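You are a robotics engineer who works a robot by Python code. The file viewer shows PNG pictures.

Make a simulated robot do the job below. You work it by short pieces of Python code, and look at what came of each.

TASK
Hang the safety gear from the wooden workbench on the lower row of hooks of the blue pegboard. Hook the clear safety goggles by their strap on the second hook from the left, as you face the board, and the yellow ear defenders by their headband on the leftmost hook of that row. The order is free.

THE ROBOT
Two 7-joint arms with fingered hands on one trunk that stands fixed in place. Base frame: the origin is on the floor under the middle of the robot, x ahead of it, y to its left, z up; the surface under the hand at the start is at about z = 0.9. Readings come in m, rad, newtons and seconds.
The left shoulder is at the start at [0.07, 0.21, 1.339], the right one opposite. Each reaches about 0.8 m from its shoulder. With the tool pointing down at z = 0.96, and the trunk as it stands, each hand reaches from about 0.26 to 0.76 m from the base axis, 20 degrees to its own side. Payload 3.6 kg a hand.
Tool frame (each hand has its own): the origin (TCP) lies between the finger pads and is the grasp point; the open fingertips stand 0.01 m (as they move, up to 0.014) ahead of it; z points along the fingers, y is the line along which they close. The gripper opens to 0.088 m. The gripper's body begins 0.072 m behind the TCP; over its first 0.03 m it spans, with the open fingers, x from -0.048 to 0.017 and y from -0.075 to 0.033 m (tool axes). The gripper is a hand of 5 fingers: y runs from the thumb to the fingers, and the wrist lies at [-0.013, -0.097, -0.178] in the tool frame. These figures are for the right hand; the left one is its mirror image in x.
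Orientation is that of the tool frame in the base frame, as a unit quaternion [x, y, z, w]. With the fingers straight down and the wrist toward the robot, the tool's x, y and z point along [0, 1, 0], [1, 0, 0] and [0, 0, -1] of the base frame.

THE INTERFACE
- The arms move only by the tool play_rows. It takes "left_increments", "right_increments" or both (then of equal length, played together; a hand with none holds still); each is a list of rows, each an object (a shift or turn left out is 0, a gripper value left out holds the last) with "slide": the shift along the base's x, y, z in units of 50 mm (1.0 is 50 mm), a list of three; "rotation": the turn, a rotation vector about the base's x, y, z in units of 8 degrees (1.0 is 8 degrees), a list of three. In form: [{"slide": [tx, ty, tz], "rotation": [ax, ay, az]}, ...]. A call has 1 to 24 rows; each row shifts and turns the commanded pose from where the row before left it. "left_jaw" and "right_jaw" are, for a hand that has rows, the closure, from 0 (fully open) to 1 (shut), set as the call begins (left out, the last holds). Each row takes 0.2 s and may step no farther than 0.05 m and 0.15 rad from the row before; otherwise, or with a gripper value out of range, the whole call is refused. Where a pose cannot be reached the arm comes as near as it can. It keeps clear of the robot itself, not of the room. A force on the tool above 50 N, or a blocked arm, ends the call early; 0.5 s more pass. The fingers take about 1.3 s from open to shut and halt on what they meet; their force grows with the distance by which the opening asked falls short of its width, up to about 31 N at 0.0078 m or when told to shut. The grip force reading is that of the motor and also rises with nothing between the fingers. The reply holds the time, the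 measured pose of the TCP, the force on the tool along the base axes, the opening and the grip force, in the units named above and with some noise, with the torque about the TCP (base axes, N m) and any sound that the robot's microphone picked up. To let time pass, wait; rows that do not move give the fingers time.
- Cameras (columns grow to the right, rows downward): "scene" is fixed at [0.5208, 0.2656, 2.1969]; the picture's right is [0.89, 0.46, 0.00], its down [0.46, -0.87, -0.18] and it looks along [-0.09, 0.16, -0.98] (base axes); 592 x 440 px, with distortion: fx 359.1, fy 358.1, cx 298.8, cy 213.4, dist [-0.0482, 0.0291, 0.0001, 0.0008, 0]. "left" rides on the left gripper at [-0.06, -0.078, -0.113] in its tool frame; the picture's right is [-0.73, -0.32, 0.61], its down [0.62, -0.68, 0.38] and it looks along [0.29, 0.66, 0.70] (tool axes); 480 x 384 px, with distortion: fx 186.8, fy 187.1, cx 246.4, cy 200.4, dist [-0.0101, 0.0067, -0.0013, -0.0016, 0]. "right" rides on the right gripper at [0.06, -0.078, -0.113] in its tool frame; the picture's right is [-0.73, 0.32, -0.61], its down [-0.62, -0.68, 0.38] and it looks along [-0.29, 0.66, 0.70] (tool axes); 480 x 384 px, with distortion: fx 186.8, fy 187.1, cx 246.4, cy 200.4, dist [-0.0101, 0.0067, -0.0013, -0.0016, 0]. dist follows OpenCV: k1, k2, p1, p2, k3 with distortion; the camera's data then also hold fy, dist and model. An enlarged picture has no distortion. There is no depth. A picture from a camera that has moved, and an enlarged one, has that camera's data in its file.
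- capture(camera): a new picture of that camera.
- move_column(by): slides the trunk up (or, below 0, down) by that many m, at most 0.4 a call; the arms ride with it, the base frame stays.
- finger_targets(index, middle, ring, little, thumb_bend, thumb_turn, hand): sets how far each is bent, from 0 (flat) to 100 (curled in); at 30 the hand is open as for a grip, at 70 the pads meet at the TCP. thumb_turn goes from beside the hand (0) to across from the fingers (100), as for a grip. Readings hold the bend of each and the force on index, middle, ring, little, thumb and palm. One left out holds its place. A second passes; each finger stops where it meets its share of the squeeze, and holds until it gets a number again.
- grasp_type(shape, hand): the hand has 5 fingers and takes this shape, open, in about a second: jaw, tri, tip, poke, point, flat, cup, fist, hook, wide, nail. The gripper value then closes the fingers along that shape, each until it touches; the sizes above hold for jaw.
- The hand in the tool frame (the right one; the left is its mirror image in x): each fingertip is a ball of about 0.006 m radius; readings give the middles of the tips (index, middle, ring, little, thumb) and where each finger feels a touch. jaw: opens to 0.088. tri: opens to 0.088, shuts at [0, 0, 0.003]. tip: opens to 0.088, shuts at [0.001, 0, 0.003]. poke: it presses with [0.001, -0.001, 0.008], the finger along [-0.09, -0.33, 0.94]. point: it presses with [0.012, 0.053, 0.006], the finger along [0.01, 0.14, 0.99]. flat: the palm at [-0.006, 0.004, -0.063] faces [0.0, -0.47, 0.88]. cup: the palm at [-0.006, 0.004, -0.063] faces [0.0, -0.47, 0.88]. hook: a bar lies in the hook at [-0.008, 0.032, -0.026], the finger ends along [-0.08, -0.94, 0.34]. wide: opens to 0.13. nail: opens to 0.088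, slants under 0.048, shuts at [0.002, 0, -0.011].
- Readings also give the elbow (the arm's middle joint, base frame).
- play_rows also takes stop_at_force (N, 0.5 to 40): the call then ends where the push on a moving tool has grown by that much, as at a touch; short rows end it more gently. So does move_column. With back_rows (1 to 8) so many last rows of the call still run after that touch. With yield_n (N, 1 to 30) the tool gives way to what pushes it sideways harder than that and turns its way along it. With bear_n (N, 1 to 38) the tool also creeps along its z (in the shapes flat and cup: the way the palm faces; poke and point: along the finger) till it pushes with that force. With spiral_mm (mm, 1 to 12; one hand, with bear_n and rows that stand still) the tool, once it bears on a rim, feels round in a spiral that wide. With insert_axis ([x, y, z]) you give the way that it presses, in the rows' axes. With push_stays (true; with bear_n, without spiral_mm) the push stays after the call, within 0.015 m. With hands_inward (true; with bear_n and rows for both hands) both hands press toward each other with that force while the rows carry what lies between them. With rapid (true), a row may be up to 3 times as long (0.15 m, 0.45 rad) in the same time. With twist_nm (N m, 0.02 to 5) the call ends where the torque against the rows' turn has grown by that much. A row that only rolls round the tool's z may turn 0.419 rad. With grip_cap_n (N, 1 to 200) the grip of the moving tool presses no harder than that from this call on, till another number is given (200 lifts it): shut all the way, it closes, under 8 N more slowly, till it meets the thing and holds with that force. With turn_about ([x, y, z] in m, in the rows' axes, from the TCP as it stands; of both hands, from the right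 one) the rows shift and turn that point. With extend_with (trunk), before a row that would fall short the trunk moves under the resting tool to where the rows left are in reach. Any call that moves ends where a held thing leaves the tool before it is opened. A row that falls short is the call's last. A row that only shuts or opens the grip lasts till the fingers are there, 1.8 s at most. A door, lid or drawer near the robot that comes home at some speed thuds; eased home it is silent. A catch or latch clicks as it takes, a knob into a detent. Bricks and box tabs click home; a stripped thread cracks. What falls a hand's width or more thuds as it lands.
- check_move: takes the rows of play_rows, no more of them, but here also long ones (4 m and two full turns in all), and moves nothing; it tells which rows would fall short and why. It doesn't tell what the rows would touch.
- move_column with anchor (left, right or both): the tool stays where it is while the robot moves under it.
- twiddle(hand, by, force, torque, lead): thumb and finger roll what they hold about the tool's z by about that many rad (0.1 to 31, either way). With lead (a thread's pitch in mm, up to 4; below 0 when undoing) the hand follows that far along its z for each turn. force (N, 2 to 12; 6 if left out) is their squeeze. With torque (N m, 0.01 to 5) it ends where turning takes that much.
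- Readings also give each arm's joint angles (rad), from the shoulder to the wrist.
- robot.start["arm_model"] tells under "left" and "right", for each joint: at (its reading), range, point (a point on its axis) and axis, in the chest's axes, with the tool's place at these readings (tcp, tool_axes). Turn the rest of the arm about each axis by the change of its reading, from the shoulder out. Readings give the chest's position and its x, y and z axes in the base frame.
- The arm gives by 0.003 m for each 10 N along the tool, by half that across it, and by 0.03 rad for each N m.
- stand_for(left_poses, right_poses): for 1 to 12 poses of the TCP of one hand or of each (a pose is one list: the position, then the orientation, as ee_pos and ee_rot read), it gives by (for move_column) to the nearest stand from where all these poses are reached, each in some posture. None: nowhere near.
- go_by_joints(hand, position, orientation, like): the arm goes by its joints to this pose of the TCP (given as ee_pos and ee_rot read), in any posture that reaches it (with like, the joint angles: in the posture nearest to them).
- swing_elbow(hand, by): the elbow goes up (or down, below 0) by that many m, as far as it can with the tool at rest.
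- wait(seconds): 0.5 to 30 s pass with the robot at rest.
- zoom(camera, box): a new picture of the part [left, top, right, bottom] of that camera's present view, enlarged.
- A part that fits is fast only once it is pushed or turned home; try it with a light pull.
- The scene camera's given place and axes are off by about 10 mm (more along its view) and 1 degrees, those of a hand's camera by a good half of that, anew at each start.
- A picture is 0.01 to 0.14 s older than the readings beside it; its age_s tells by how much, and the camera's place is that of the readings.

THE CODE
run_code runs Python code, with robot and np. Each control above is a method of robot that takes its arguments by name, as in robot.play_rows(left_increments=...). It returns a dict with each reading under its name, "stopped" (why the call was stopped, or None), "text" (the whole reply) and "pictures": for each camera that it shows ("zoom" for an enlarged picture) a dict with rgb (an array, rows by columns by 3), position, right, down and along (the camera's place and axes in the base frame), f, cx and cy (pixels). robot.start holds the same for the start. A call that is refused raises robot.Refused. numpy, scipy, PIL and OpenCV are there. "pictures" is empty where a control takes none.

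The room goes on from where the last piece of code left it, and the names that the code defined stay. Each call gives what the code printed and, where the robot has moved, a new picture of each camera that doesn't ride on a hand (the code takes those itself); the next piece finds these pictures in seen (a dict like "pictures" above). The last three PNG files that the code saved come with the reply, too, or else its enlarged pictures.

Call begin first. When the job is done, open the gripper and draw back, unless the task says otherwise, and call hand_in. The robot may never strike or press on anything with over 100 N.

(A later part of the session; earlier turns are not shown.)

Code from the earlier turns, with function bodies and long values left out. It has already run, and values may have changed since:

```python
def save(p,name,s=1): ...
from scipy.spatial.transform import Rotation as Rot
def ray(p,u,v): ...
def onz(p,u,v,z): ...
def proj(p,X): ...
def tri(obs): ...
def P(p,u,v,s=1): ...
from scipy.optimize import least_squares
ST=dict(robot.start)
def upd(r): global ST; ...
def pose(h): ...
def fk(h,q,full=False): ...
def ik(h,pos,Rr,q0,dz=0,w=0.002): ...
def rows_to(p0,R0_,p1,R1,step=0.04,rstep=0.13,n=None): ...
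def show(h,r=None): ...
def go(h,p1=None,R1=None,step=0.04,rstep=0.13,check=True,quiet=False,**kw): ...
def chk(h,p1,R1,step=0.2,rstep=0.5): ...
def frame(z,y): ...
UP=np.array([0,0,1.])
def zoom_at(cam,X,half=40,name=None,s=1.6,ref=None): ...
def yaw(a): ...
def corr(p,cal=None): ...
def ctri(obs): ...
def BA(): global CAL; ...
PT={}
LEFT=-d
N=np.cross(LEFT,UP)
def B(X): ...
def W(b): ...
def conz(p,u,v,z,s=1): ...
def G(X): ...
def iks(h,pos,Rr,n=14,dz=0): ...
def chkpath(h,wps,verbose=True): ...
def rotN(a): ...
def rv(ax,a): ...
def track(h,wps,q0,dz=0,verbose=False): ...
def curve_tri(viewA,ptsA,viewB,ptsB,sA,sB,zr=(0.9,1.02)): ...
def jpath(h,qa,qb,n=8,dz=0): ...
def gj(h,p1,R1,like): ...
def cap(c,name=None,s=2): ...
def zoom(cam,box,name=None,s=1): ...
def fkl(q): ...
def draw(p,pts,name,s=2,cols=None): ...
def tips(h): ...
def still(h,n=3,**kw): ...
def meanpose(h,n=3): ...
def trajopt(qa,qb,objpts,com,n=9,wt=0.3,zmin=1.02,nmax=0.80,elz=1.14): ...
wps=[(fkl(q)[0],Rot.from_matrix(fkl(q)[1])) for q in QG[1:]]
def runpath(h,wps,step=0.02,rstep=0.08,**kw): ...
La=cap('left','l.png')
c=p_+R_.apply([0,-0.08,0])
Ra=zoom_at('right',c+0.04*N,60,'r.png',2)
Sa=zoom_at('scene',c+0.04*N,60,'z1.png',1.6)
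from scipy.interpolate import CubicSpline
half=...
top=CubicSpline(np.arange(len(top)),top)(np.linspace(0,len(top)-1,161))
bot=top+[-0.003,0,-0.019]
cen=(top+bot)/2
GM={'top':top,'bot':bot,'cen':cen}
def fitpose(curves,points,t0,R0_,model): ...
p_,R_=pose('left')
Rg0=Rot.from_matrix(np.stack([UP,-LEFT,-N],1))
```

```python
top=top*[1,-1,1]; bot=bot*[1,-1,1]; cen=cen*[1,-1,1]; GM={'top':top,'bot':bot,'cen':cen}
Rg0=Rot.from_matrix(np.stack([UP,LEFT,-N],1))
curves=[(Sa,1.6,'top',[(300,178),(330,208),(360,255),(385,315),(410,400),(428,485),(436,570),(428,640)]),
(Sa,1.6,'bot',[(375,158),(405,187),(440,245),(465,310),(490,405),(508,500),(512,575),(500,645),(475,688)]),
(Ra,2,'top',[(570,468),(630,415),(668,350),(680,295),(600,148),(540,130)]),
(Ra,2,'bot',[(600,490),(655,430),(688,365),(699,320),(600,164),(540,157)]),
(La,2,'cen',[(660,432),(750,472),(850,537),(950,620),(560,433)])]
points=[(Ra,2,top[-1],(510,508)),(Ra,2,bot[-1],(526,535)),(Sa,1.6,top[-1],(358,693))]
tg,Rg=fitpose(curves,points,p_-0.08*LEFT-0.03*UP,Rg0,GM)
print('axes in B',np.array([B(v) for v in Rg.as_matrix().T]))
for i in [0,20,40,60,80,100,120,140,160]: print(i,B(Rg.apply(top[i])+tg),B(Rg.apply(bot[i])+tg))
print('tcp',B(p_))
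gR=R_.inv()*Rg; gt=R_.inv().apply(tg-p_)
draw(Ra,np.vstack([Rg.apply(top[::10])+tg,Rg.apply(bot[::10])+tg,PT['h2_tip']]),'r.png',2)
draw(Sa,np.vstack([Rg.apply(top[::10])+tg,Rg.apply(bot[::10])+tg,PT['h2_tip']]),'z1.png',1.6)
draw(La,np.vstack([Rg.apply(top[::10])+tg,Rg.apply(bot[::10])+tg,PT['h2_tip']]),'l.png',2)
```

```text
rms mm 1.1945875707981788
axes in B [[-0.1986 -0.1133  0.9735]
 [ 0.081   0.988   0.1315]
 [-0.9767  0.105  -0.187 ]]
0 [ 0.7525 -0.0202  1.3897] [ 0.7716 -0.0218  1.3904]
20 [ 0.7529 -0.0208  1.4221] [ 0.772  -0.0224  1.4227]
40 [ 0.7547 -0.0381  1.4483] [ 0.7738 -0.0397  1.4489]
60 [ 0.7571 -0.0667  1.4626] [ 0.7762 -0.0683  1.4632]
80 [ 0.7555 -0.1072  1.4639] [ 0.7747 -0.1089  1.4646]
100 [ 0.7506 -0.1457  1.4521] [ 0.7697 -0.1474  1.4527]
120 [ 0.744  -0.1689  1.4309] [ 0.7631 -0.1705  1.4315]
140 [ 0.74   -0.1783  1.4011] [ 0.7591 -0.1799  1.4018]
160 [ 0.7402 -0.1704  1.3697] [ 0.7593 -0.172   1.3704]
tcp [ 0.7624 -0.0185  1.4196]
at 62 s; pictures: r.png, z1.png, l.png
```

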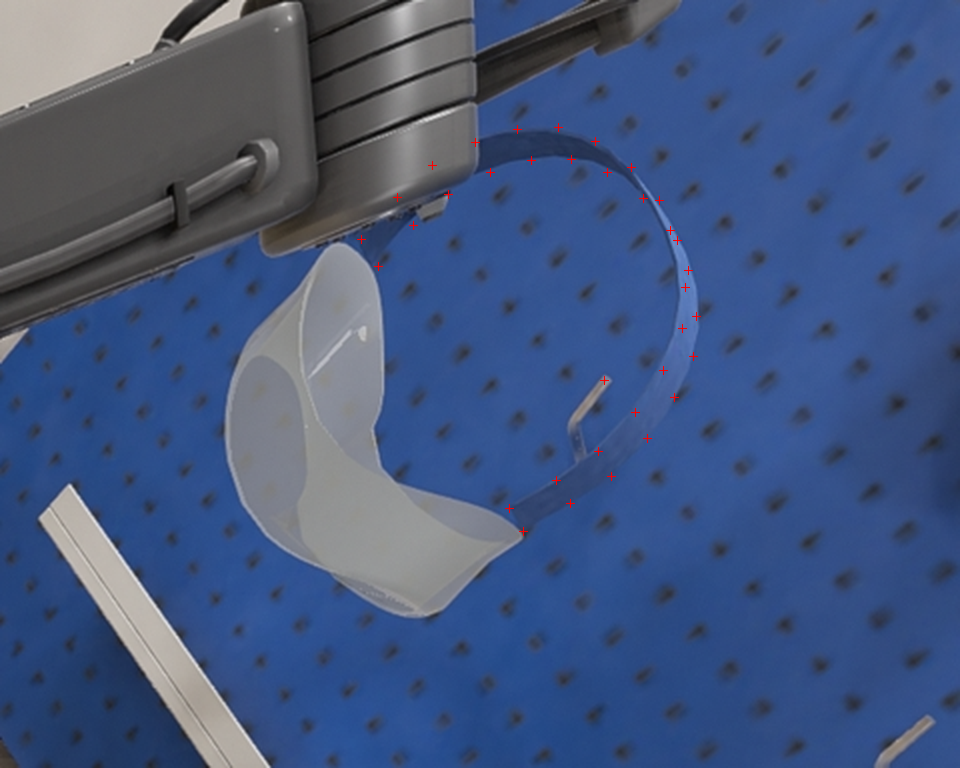

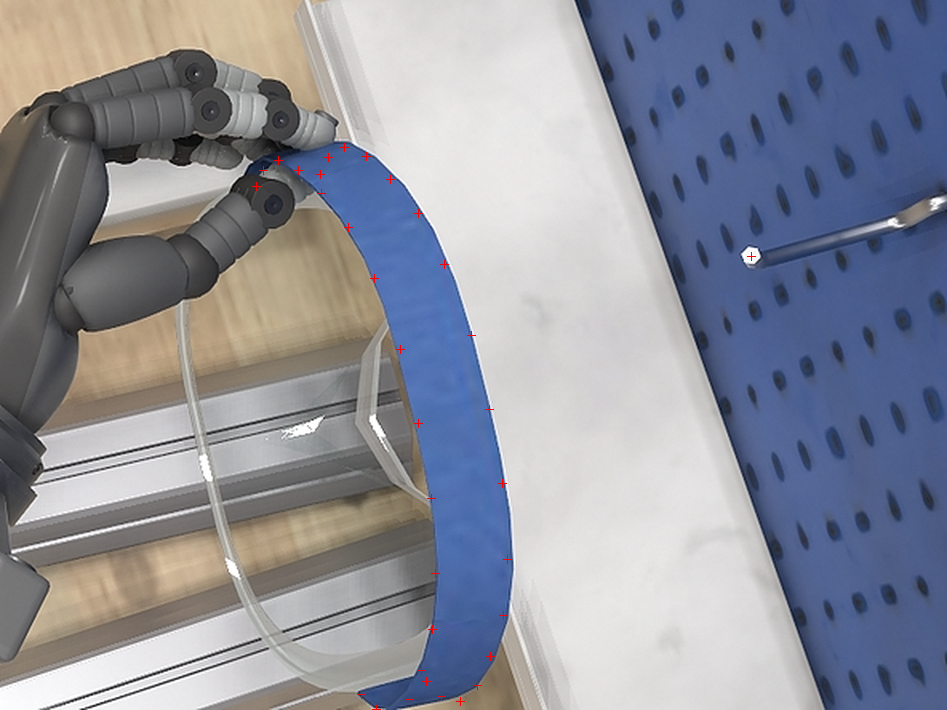

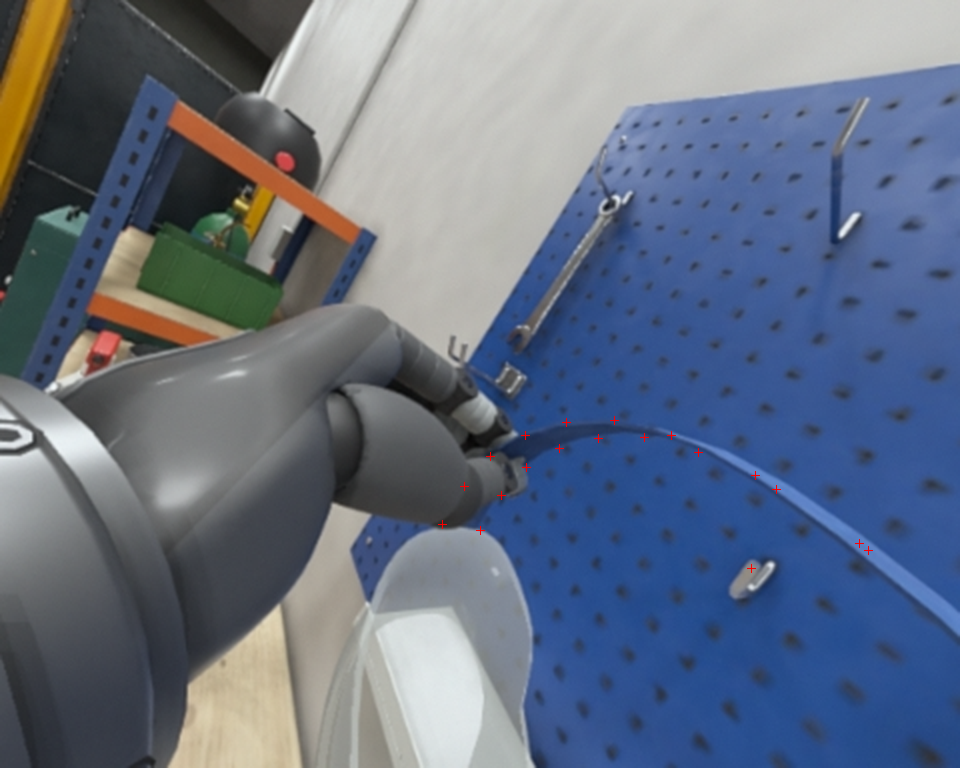

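```python
def objaxes(pitch,roll,yw):
    # object frame [a,m,u] from upright, pitch>0: top away from board; roll>0: top to the right; yw>0: left end nearer board
    return rv(UP,-yw)*rv(N,roll)*rv(LEFT,-pitch)*Rg0
Ro=objaxes(6,3,2); print(np.array([B(v) for v in Ro.as_matrix().T]))
def tool_for(Ro,modelpt,worldpt,oR,ot):
    Rt=Ro*oR.inv(); return np.array(worldpt)-Rt.apply(ot+oR.apply(modelpt)),Rt
hl=B(PT['h2_bend'])[1]
p1,Rt=tool_for(Ro,cen[80],W([0.835,hl,1.455]),gR,gt)
p2,_=tool_for(Ro,cen[80],W([0.893,hl,1.455]),gR,gt)
p3,_=tool_for(Ro,cen[80],W([0.893,hl,1.420]),gR,gt)
body=np.array([[-0.03,0.04,-0.036],[-0.03,-0.04,-0.036],[-0.06,0.04,-0.033],[-0.06,-0.04,-0.033],[-0.078,0,0],[-0.072,0,0.04]])
print(np.array([B(p3+Rt.apply(gt+gR.apply(b))) for b in body]), B(p3))
r=chkpath('left',[(p1,Rt),(p2,Rt),(p3,Rt),(p3-0.1*N,Rt)])
if 'every row' in r['text']:
    go('left',p1,Rt,step=0.012,rstep=0.03)
    pm,Rm=meanpose('left',2); print(B(pm),B(p1))
    def gdraw(p,name,s):
        p_,R_=pose('left'); draw(p,np.vstack([p_+R_.apply(gt+gR.apply(np.vstack([top[::10],bot[::10]]))),PT['h2_tip']]),name,s)
    La=cap('left'); gdraw(La,'l.png',2)
    Ra=zoom_at('right',PT['h2_tip']-0.04*UP,50); gdraw(Ra,'r.png',2)
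    Sa=zoom_at('scene',PT['h2_tip'],55); gdraw(Sa,'z1.png',1.6)
```

```text
[[-0.1063 -0.0484  0.9932]
 [ 0.0349  0.998   0.0523]
 [-0.9937  0.0402 -0.1044]]
[[ 0.916  -0.0413  1.3139]
 [ 0.9132 -0.1211  1.3097]
 [ 0.9162 -0.0397  1.2838]
 [ 0.9134 -0.1196  1.2796]
 [ 0.884  -0.0774  1.2604]
 [ 0.8436 -0.0761  1.2622]] [ 0.8813 -0.0005  1.3695]
[1, 2, 3, 4] every row is in reach
left t 64.1 stopped None pos [0.5824, 0.5814, 1.4052] rot [-0.228, 0.732, 0.323, 0.554] F [-1.1, -0.5, -0.5] T [0.02, 0.03, 0.02] gap 0.0001 grip 30.6 ff [16.1, 5.8, 4.4, 0.1, 27.6, 0.0] q [1.009, 0.218, 0.312, 1.419, -1.288, -1.175, 1.899] elbow [0.3362, 0.2862, 1.2056]
[ 0.823  -0.0001  1.4051] [ 0.8233 -0.0005  1.4045]
at 65 s; pictures: scene, l.png, r.png, z1.png
```

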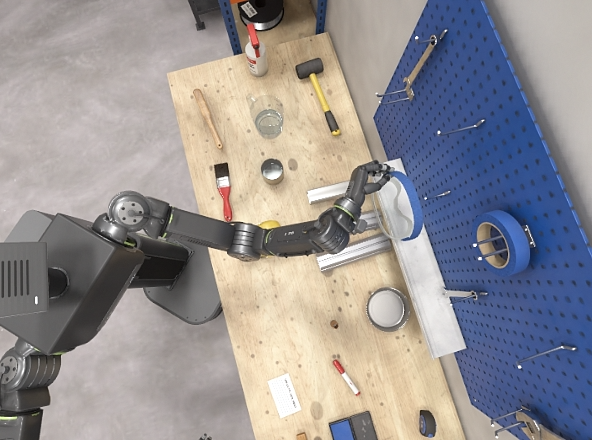

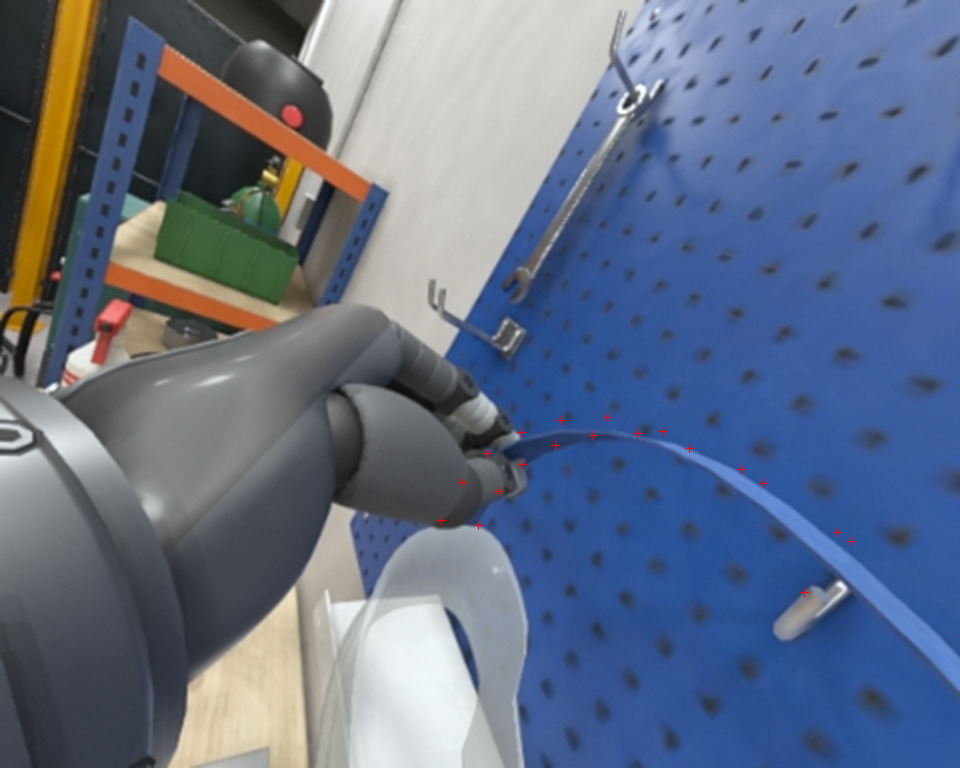

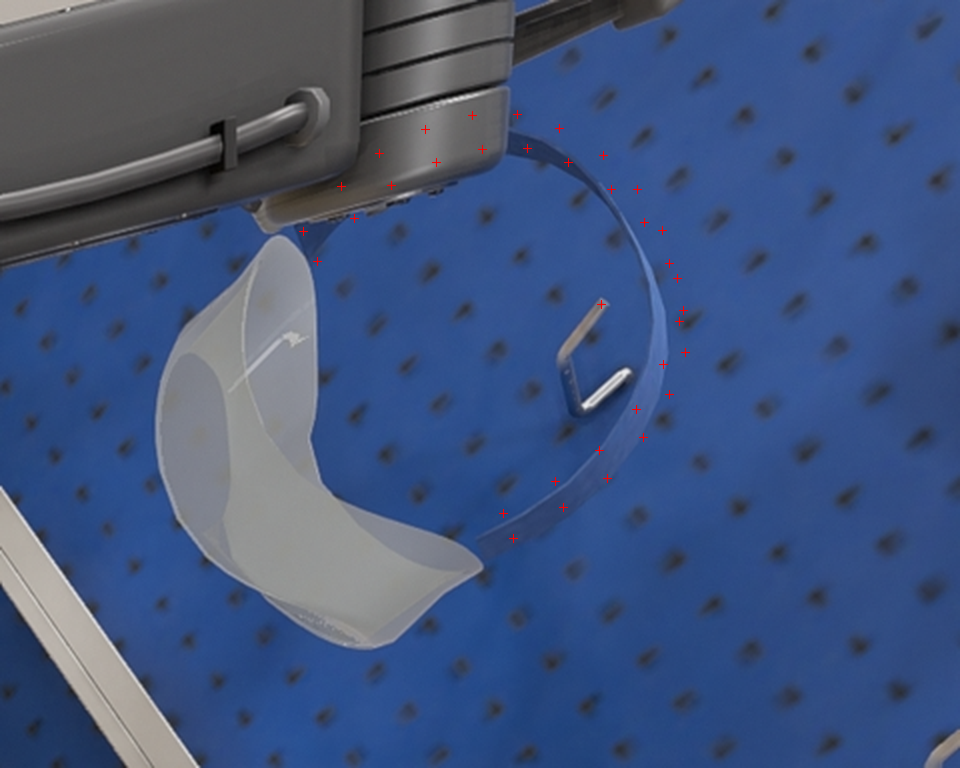

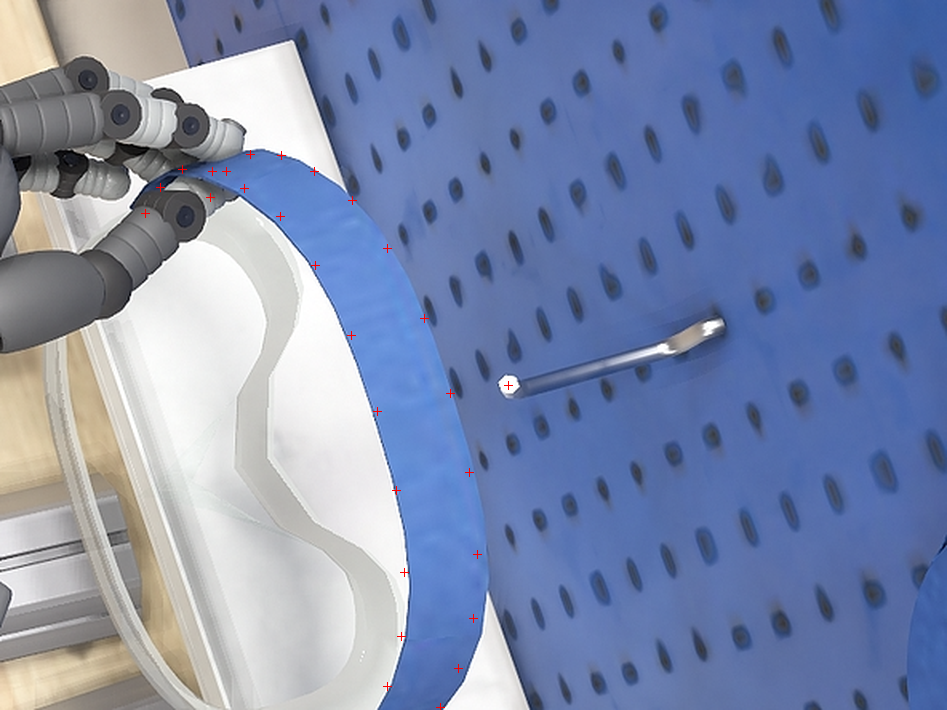

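```python
p_,R_=pose('left')
curves=[(Sa,1.6,'top',[(245,197),(285,235),(320,280),(352,345),(378,415),(398,490),(410,580),(404,650)]),
(Sa,1.6,'bot',[(300,160),(350,195),(390,245),(425,310),(452,385),(475,470),(487,560),(483,635),(462,685)]),
(Ra,2,'top',[(520,514),(570,480),(615,430),(645,370),(652,320)]),
(Ra,2,'bot',[(545,533),(600,485),(642,430),(663,370),(666,320)]),
(La,2,'cen',[(650,441),(750,490),(850,570),(950,667),(560,440)])]
points=[(Ra,2,top[-1],(477,537))]
tg,Rg=fitpose(curves,points,p_+R_.apply(gt),R_*gR,GM)
print('axes in B',np.array([B(v) for v in Rg.as_matrix().T]))
for i in [0,20,60,70,80,100,160]: print(i,B(Rg.apply(top[i])+tg),B(Rg.apply(bot[i])+tg))
gR=R_.inv()*Rg; gt=R_.inv().apply(tg-p_)
Rt=R_; Ro=Rg
p1,_=tool_for(Ro,cen[78],W([0.835,hl,1.460]),gR,gt)
p2,_=tool_for(Ro,cen[78],W([0.893,hl,1.460]),gR,gt)
print('body',np.array([B(p2+Rt.apply(gt+gR.apply(b))) for b in body]), B(p2),B(p_))
```

```text
rms mm 0.9725283975440683
axes in B [[-0.1499 -0.1007  0.9836]
 [ 0.0021  0.9948  0.1021]
 [-0.9887  0.0173 -0.1489]]
0 [ 0.8137 -0.0017  1.3746] [ 0.8329 -0.0018  1.3745]
20 [ 0.8154 -0.0013  1.4069] [ 0.8346 -0.0014  1.4068]
60 [ 0.8251 -0.0455  1.4484] [ 0.8443 -0.0456  1.4483]
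70 [ 0.8268 -0.0659  1.4513] [ 0.846  -0.066   1.4512]
80 [ 0.827  -0.086   1.4508] [ 0.8462 -0.086   1.4507]
100 [ 0.8249 -0.1251  1.4402] [ 0.8441 -0.1251  1.4401]
160 [ 0.8134 -0.1529  1.3591] [ 0.8326 -0.153   1.3589]
body [[ 0.9194 -0.0394  1.357 ]
 [ 0.9193 -0.1189  1.3489]
 [ 0.921  -0.0363  1.3271]
 [ 0.9208 -0.1159  1.3189]
 [ 0.891  -0.0737  1.3004]
 [ 0.8505 -0.0736  1.3003]] [ 0.8794 -0.0042  1.414 ] [ 0.823  -0.0001  1.4051]
at 65 s; pictures: none, as the robot has not moved
```

```python
Ro=rv(LEFT,2.5)*Rg
p1,Rt=tool_for(Ro,cen[78],W([0.838,hl,1.460]),gR,gt)
p2,_=tool_for(Ro,cen[78],W([0.892,hl,1.460]),gR,gt)
print('body n',np.array([B(p2+Rt.apply(gt+gR.apply(b)))[0] for b in body]))
go('left',p1,Rt,step=0.005,rstep=0.02,quiet=True)
go('left',p2,Rt,step=0.005,stop_at_force=3)
pm,Rm=meanpose('left',1); print(B(pm),B(p2),ST.get('left_mean force'))
La=cap('left'); gdraw(La,'l.png',2)
Ra=zoom_at('right',PT['h2_tip']-0.04*UP,50); gdraw(Ra,'r.png',2)
Sa=zoom_at('scene',PT['h2_tip'],55); gdraw(Sa,'z1.png',1.6)
```

```text
body n [0.9139 0.9134 0.9142 0.9136 0.883  0.8426]
left t 69.2 stopped None pos [0.6204, 0.617, 1.4149] rot [-0.232, 0.748, 0.315, 0.536] F [-0.5, -0.2, -1.0] T [0.03, 0.09, -0.01] gap 0.0001 grip 31.3 ff [16.3, 5.7, 4.4, 0.0, 27.1, 0.0] q [1.189, 0.293, 0.295, 1.087, -1.311, -1.134, 1.998] elbow [0.3503, 0.3076, 1.2569]
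[ 0.875  -0.0016  1.415 ] [ 0.8764 -0.0042  1.4146] [-0.26, -0.15, -0.93]
at 70 s; pictures: scene, l.png, r.png, z1.png
```

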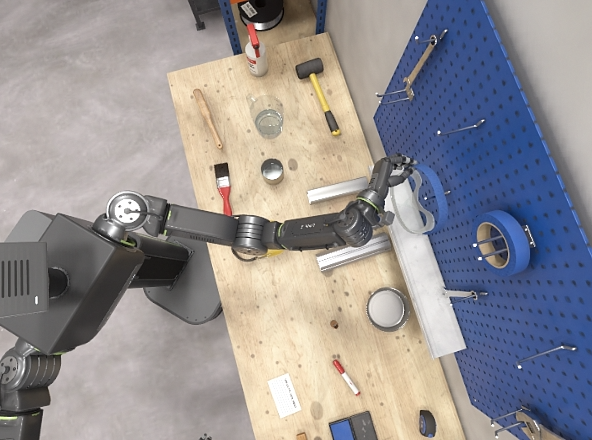

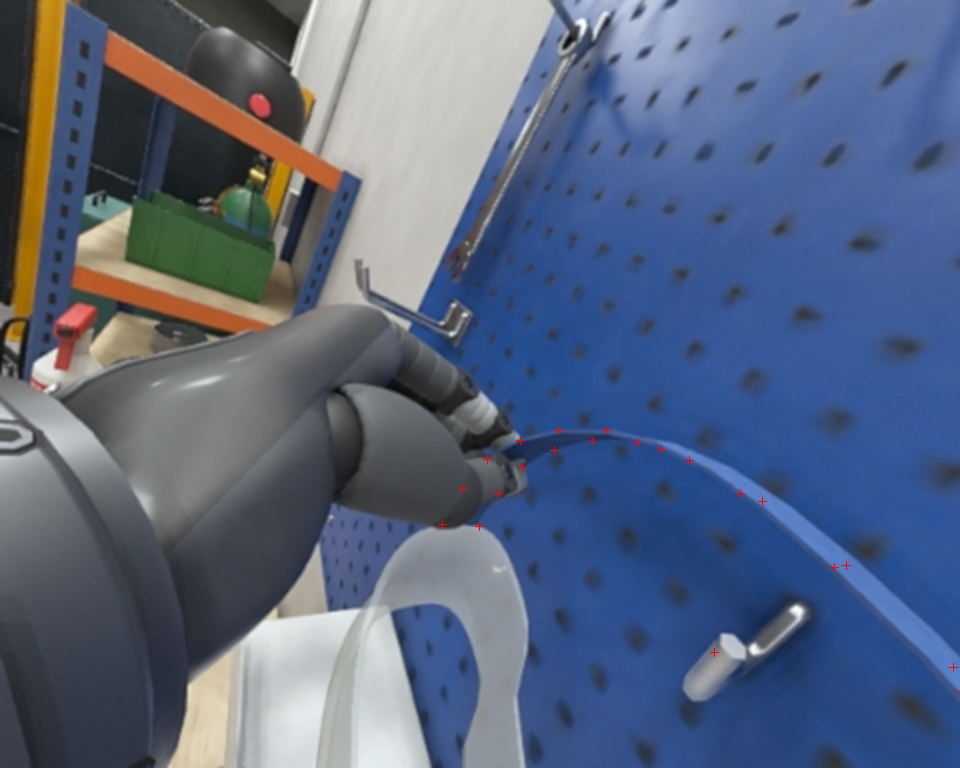

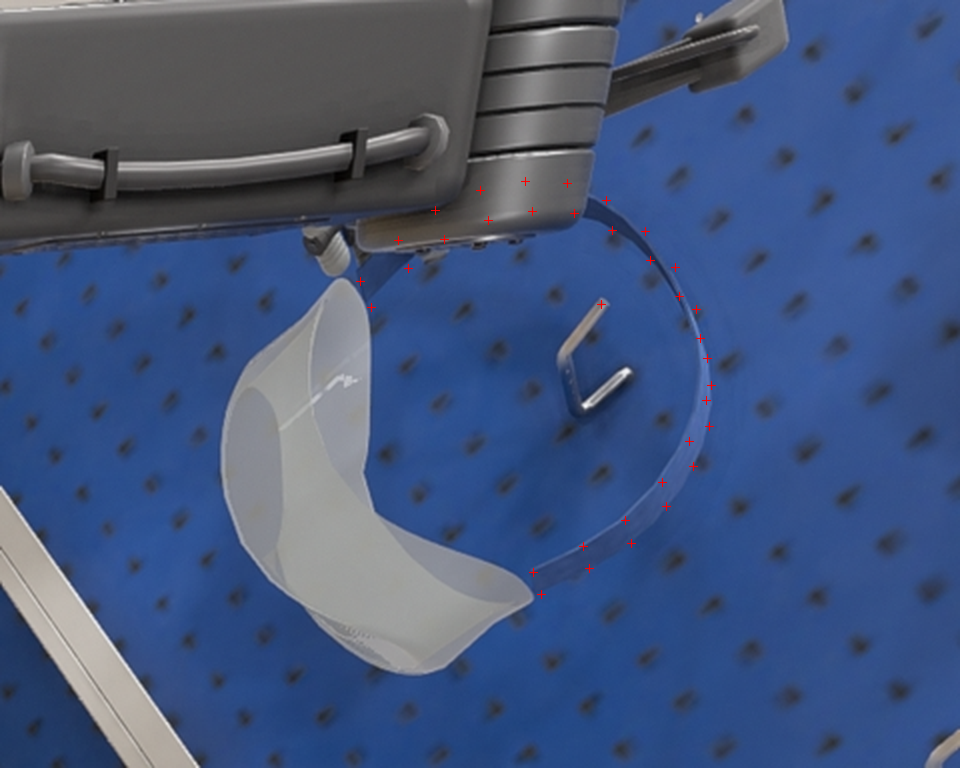

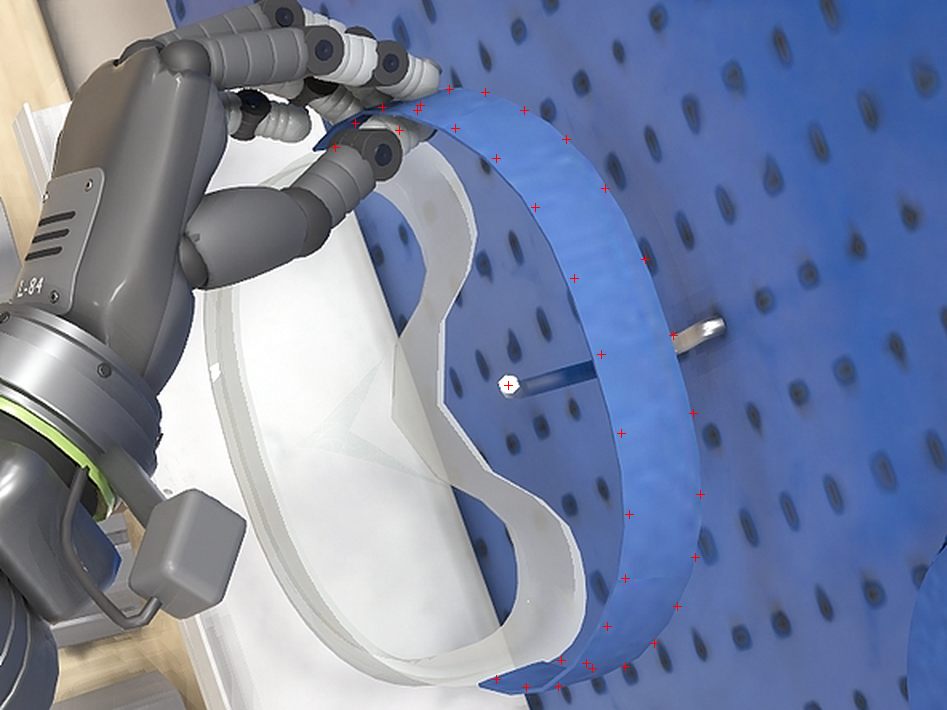

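```python
def nudge(h,d,n=4,**kw):
    d=np.array(d,float)
    return upd(robot.play_rows(**{h+'_increments':[{'slide':list(map(float,d/n/0.05))} for _ in range(n)]},**kw))
r=nudge('left',W([0.002,-0.002,-0.032]),8,stop_at_force=2.5); print(r['stopped'])
for i in range(6):
    upd(robot.wait(seconds=0.8)); f=ST['left_mean force']; print(B(ST['left_ee_pos']),f,ST['left_torque'],ST['left_finger forces'])
    if f[2]>-0.35 or r['stopped']: break
    r=nudge('left',[0,0,-0.0025],2)
La=cap('left'); gdraw(La,'l.png',2)
Ra=zoom_at('right',PT['h2_tip']-0.05*UP,50); gdraw(Ra,'r.png',2)
Sa=zoom_at('scene',PT['h2_tip'],55); gdraw(Sa,'z1.png',1.6)
```

```text
None
[ 0.8784 -0.0043  1.3834] [-0.2, 0.1, -0.81] [0.06, 0.05, 0.0] [16.1, 7.0, 3.4, 0.0, 27.9, 0.1]
[ 0.8771 -0.0055  1.3801] [-0.01, -0.31, -0.38] [0.06, 0.03, 0.04] [16.3, 6.7, 3.4, 0.0, 27.4, 0.1]
[ 0.8767 -0.0062  1.3782] [-0.09, 0.29, -0.49] [0.03, 0.04, -0.02] [16.5, 7.3, 2.8, 0.0, 28.1, 0.0]
[ 0.8775 -0.0054  1.376 ] [0.36, -0.08, 0.0] [0.02, -0.03, -0.06] [18.0, 5.8, 2.7, 0.0, 27.2, 0.0]
at 78 s; pictures: scene, l.png, r.png, z1.png
```

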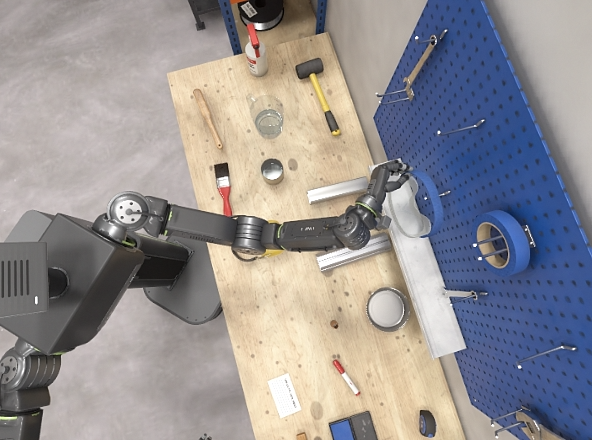

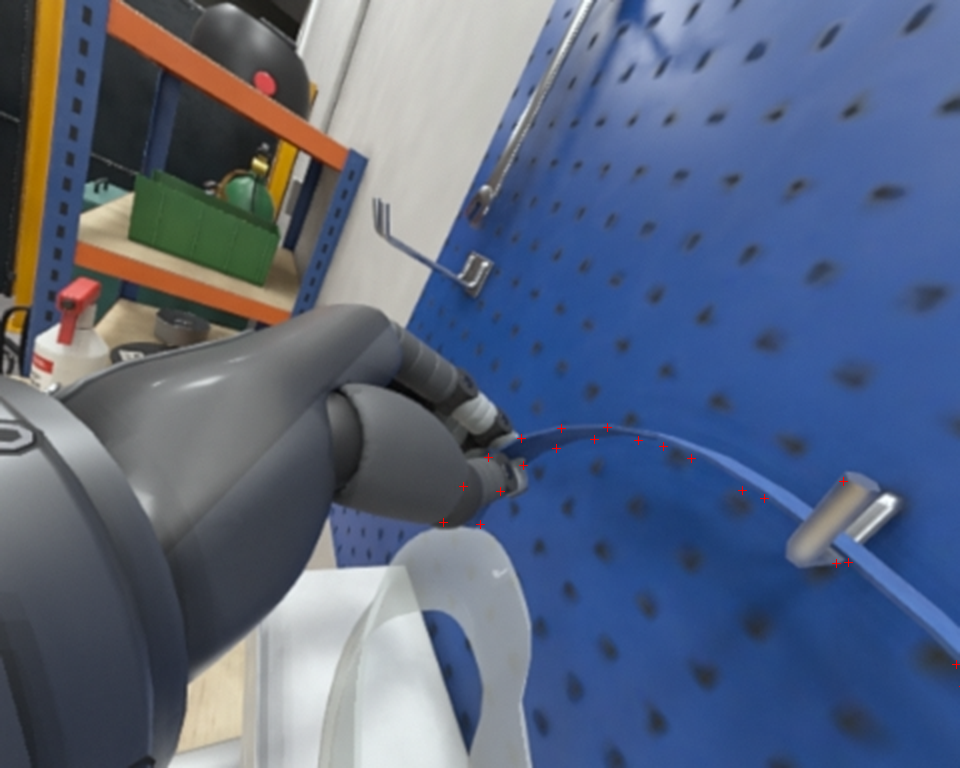

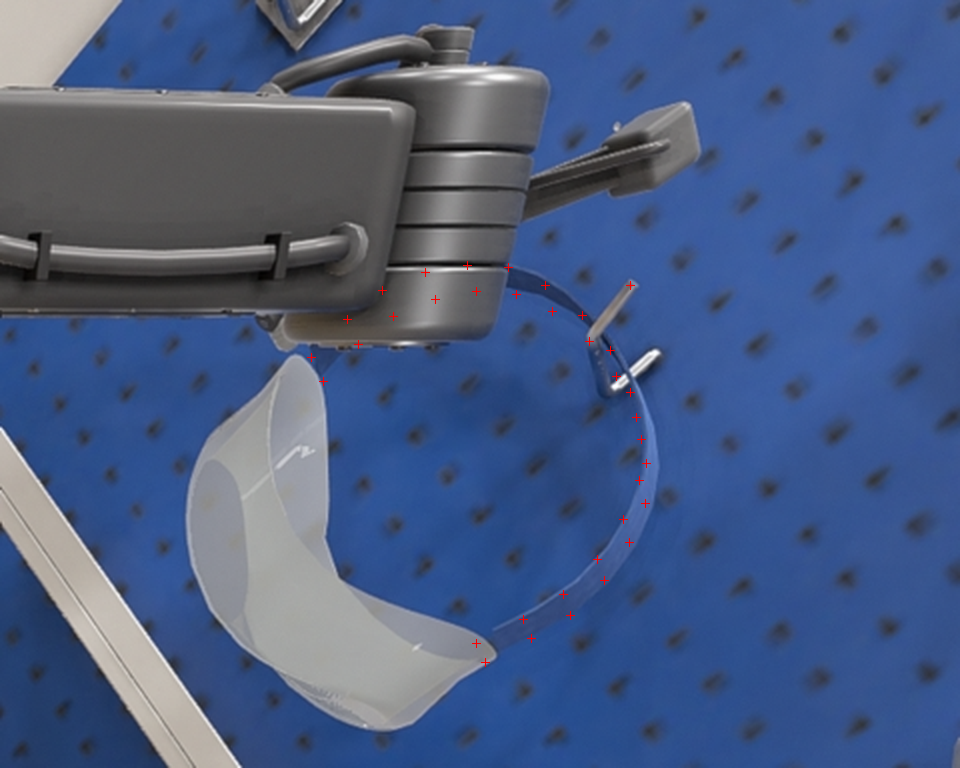

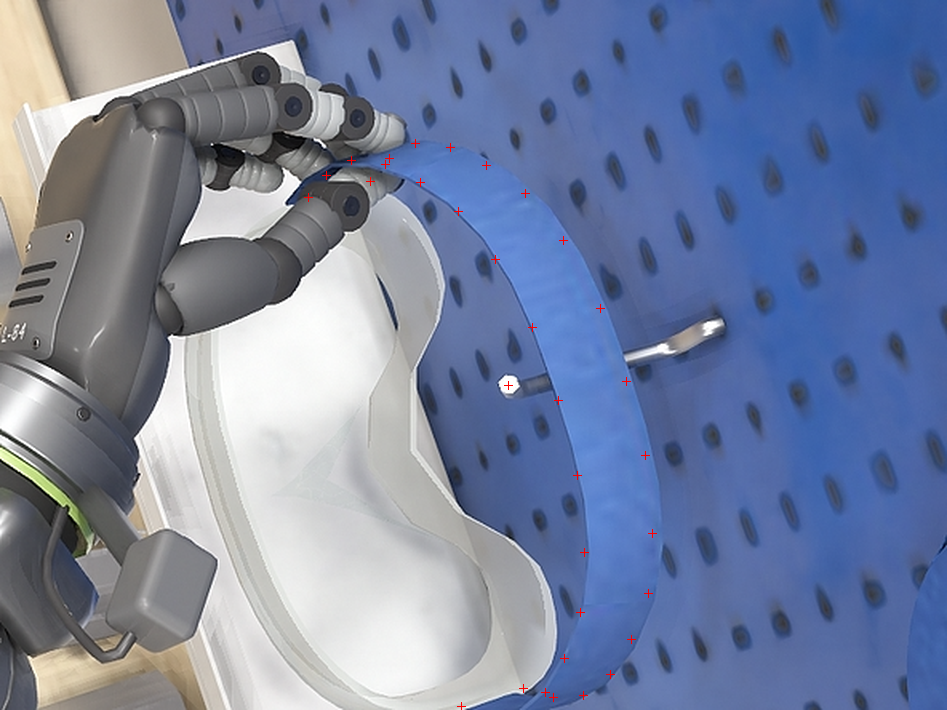

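```python
still('left',2,left_jaw=0.9); show('left')
still('left',2,left_jaw=0.75); 
still('left',3,left_jaw=0.5); upd(robot.wait(seconds=1.5)); show('left')
La=cap('left','l.png')
Ra=zoom_at('right',PT['h2_tip']-0.05*UP,50,'r.png',2)
Sa=zoom_at('scene',PT['h2_tip'],55,'z1.png',1.6)
```

```text
left t 79.6 stopped None pos [0.6247, 0.6163, 1.3761] rot [-0.232, 0.748, 0.314, 0.537] F [0.2, -0.2, -0.1] T [-0.01, 0.01, 0.03] gap 0.0093 grip 0.0 ff [0.0, 0.0, 0.0, 0.1, 0.0, 0.0] q [1.107, 0.288, 0.304, 1.096, -1.319, -1.124, 2.072] elbow [0.3435, 0.3058, 1.2338]
left t 83.1 stopped None pos [0.6248, 0.6163, 1.376] rot [-0.232, 0.748, 0.314, 0.537] F [-0.1, -0.2, -0.1] T [-0.01, 0.01, -0.01] gap 0.0431 grip 0.0 ff [0.0, 0.0, 0.1, 0.0, 0.0, 0.0] q [1.107, 0.288, 0.304, 1.096, -1.319, -1.124, 2.072] elbow [0.3435, 0.3058, 1.2338]
at 83 s; pictures: scene, l.png, r.png, z1.png
```

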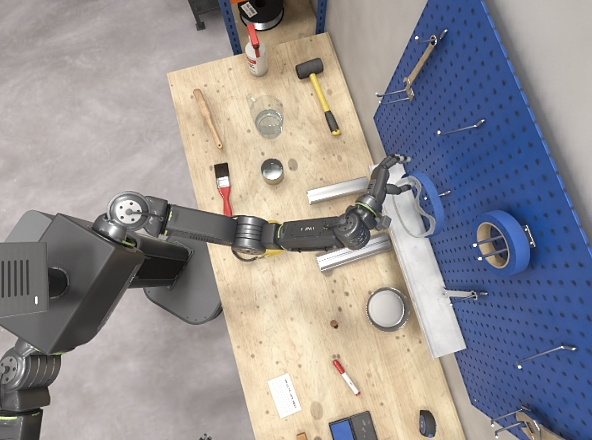

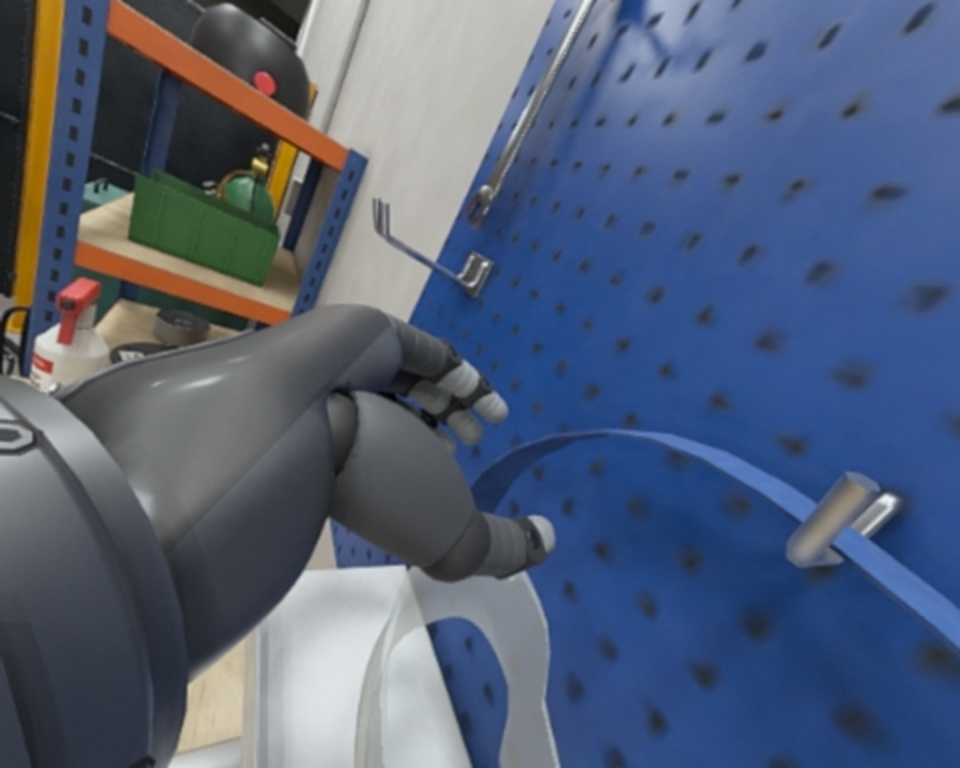

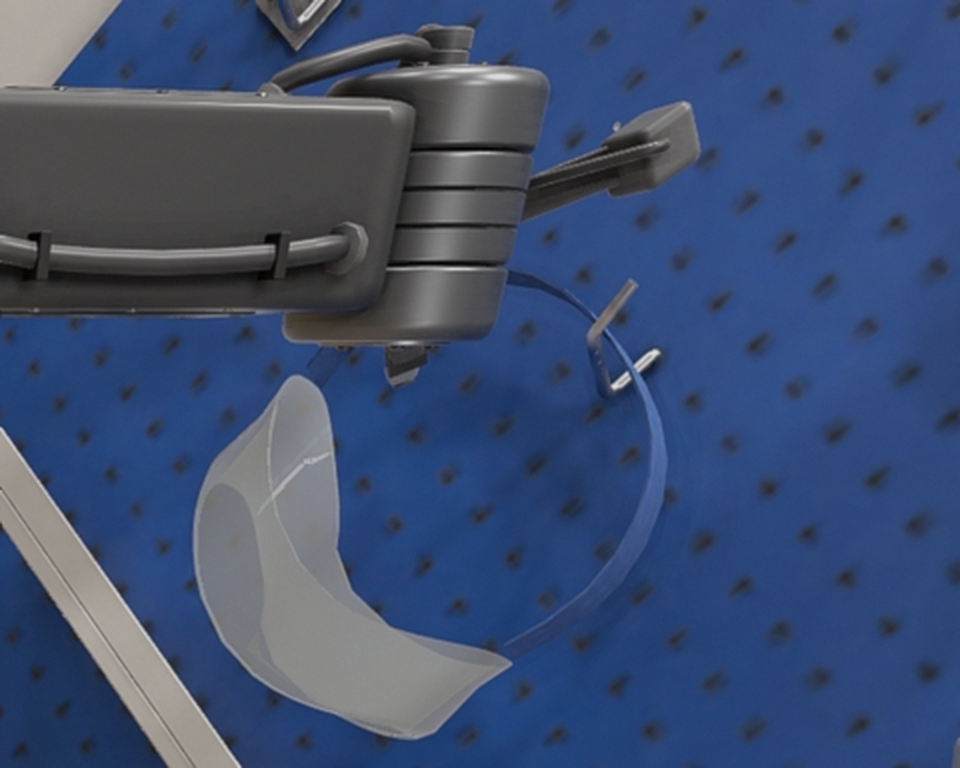

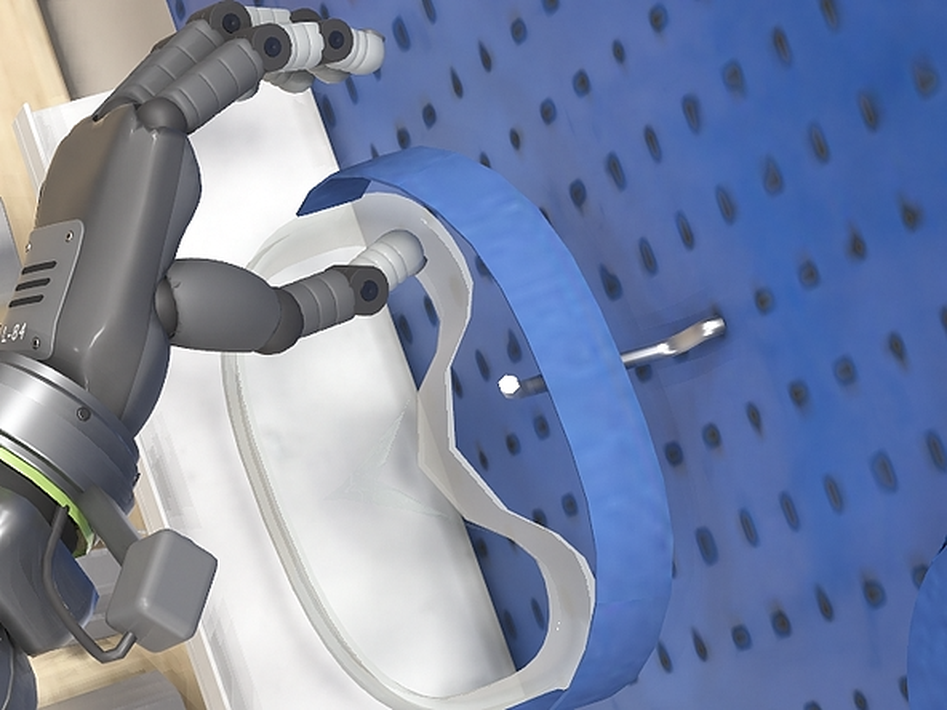

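```python
p_,R_=pose('left')
go('left',p_-0.11*N,R_,step=0.012)
La=cap('left','l.png')
Ra=zoom_at('right',PT['h2_tip']-0.05*UP,50,'r.png',2)
Sa=zoom_at('scene',PT['h2_tip'],55,'z1.png',1.6)
```

```text
left t 85.6 stopped None pos [0.5438, 0.5382, 1.3779] rot [-0.232, 0.748, 0.314, 0.537] F [0.1, 0.2, 0.5] T [-0.06, 0.02, 0.0] gap 0.0431 grip 0.1 ff [0.1, 0.1, 0.0, 0.0, 0.1, 0.0] q [0.86, 0.119, 0.312, 1.696, -1.281, -1.262, 1.758] elbow [0.3187, 0.2585, 1.1639]
at 86 s; pictures: scene, l.png, r.png, z1.png
```

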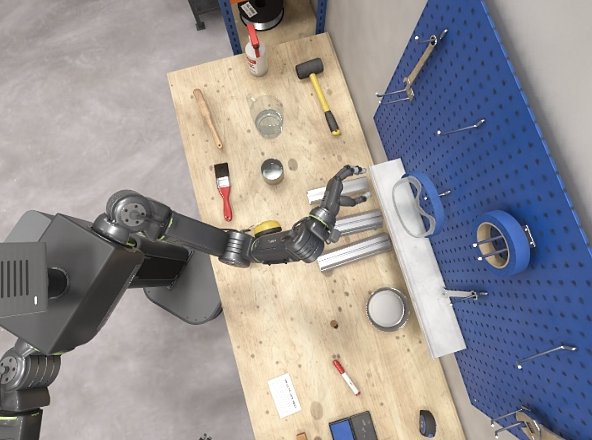

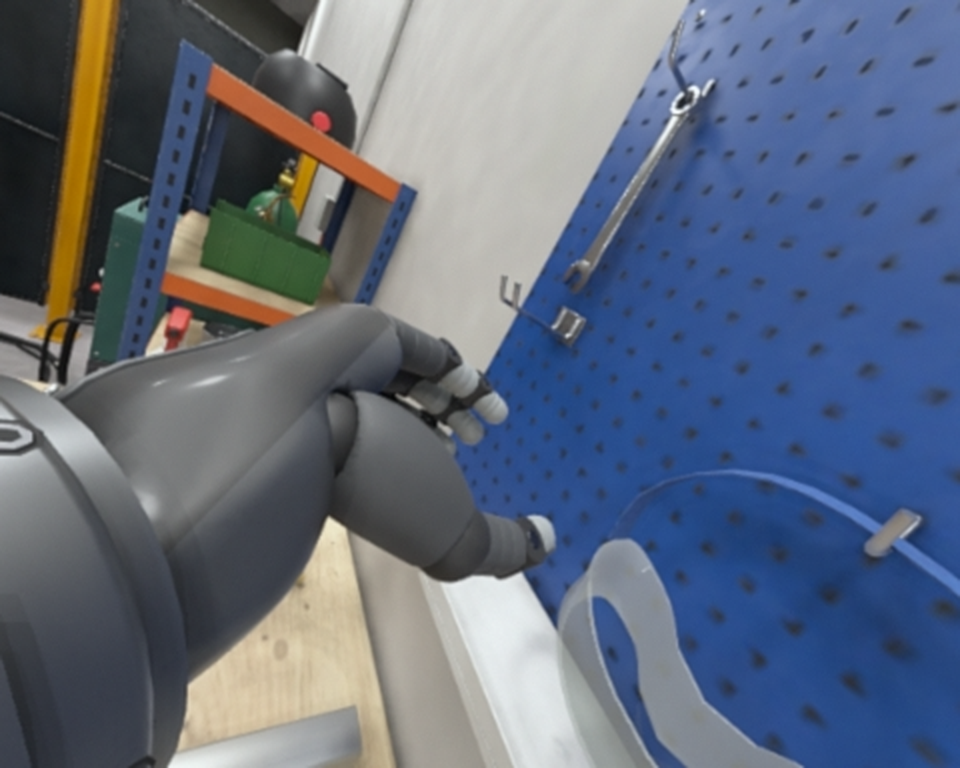

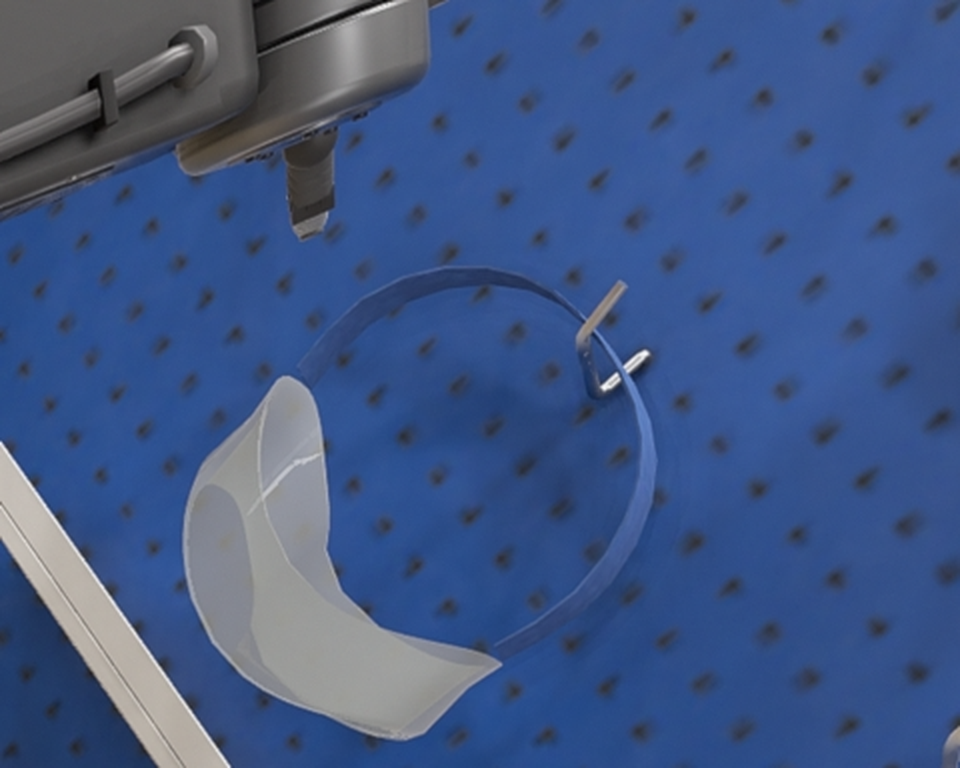

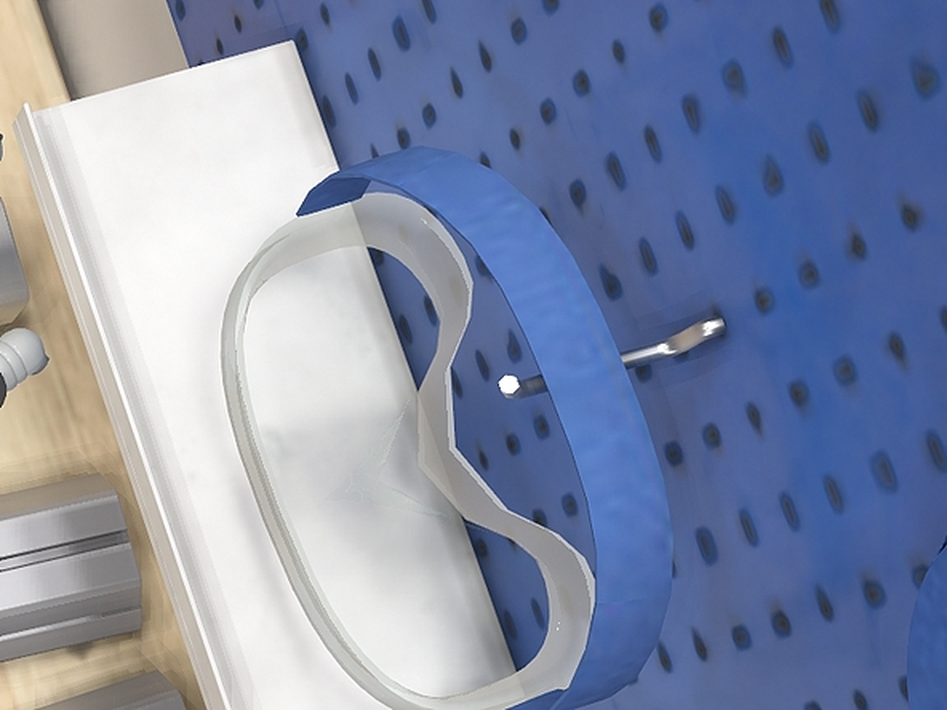

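```python
Re=frame(-UP*np.cos(0.1)+N*np.sin(0.1),-LEFT)
back=[(w[0]-0.02*N,w[1]) for w in wps[::-1][1:8]]+[(W([0.43,-0.13,1.14]),yaw(-15)*Re)]
r=chkpath('left',back)
if 'every row' in r['text']:
    runpath('left',back,step=0.035,rstep=0.13)
    ec=W([0.45,-0.013,0.935])
    La=cap('left','l.png')
    Ra=zoom_at('right',ec,40,'r.png',2)
    Sa=zoom_at('scene',ec,45,'z1.png',1.6)
```

```text
[1, 2, 3, 4, 5, 6, 7, 9] every row is in reach
left t 91.4 stopped None pos [0.5171, 0.1398, 1.2227] rot [0.748, 0.43, 0.154, 0.481] F [0.1, 0.0, 0.2] T [-0.01, 0.01, 0.01] gap 0.0431 grip 0.1 ff [0.1, 0.0, 0.0, 0.0, 0.0, 0.0] q [0.438, 1.124, -0.691, 2.227, -0.597, -0.271, 1.88] elbow [0.1547, 0.4795, 1.2138]
left t 94.0 stopped None pos [0.398, 0.216, 1.1391] rot [0.965, 0.256, 0.049, -0.011] F [0.9, -0.5, 0.8] T [-0.03, -0.05, -0.01] gap 0.0431 grip 0.2 ff [0.0, 0.0, 0.2, 0.0, 0.1, 0.0] q [1.953, 1.414, -2.061, 2.344, 1.536, -0.789, -0.169] elbow [0.1422, 0.5104, 1.3541]
err 0.0046610228145237695 0.005853120625675117
at 94 s; pictures: scene, l.png, r.png, z1.png
```

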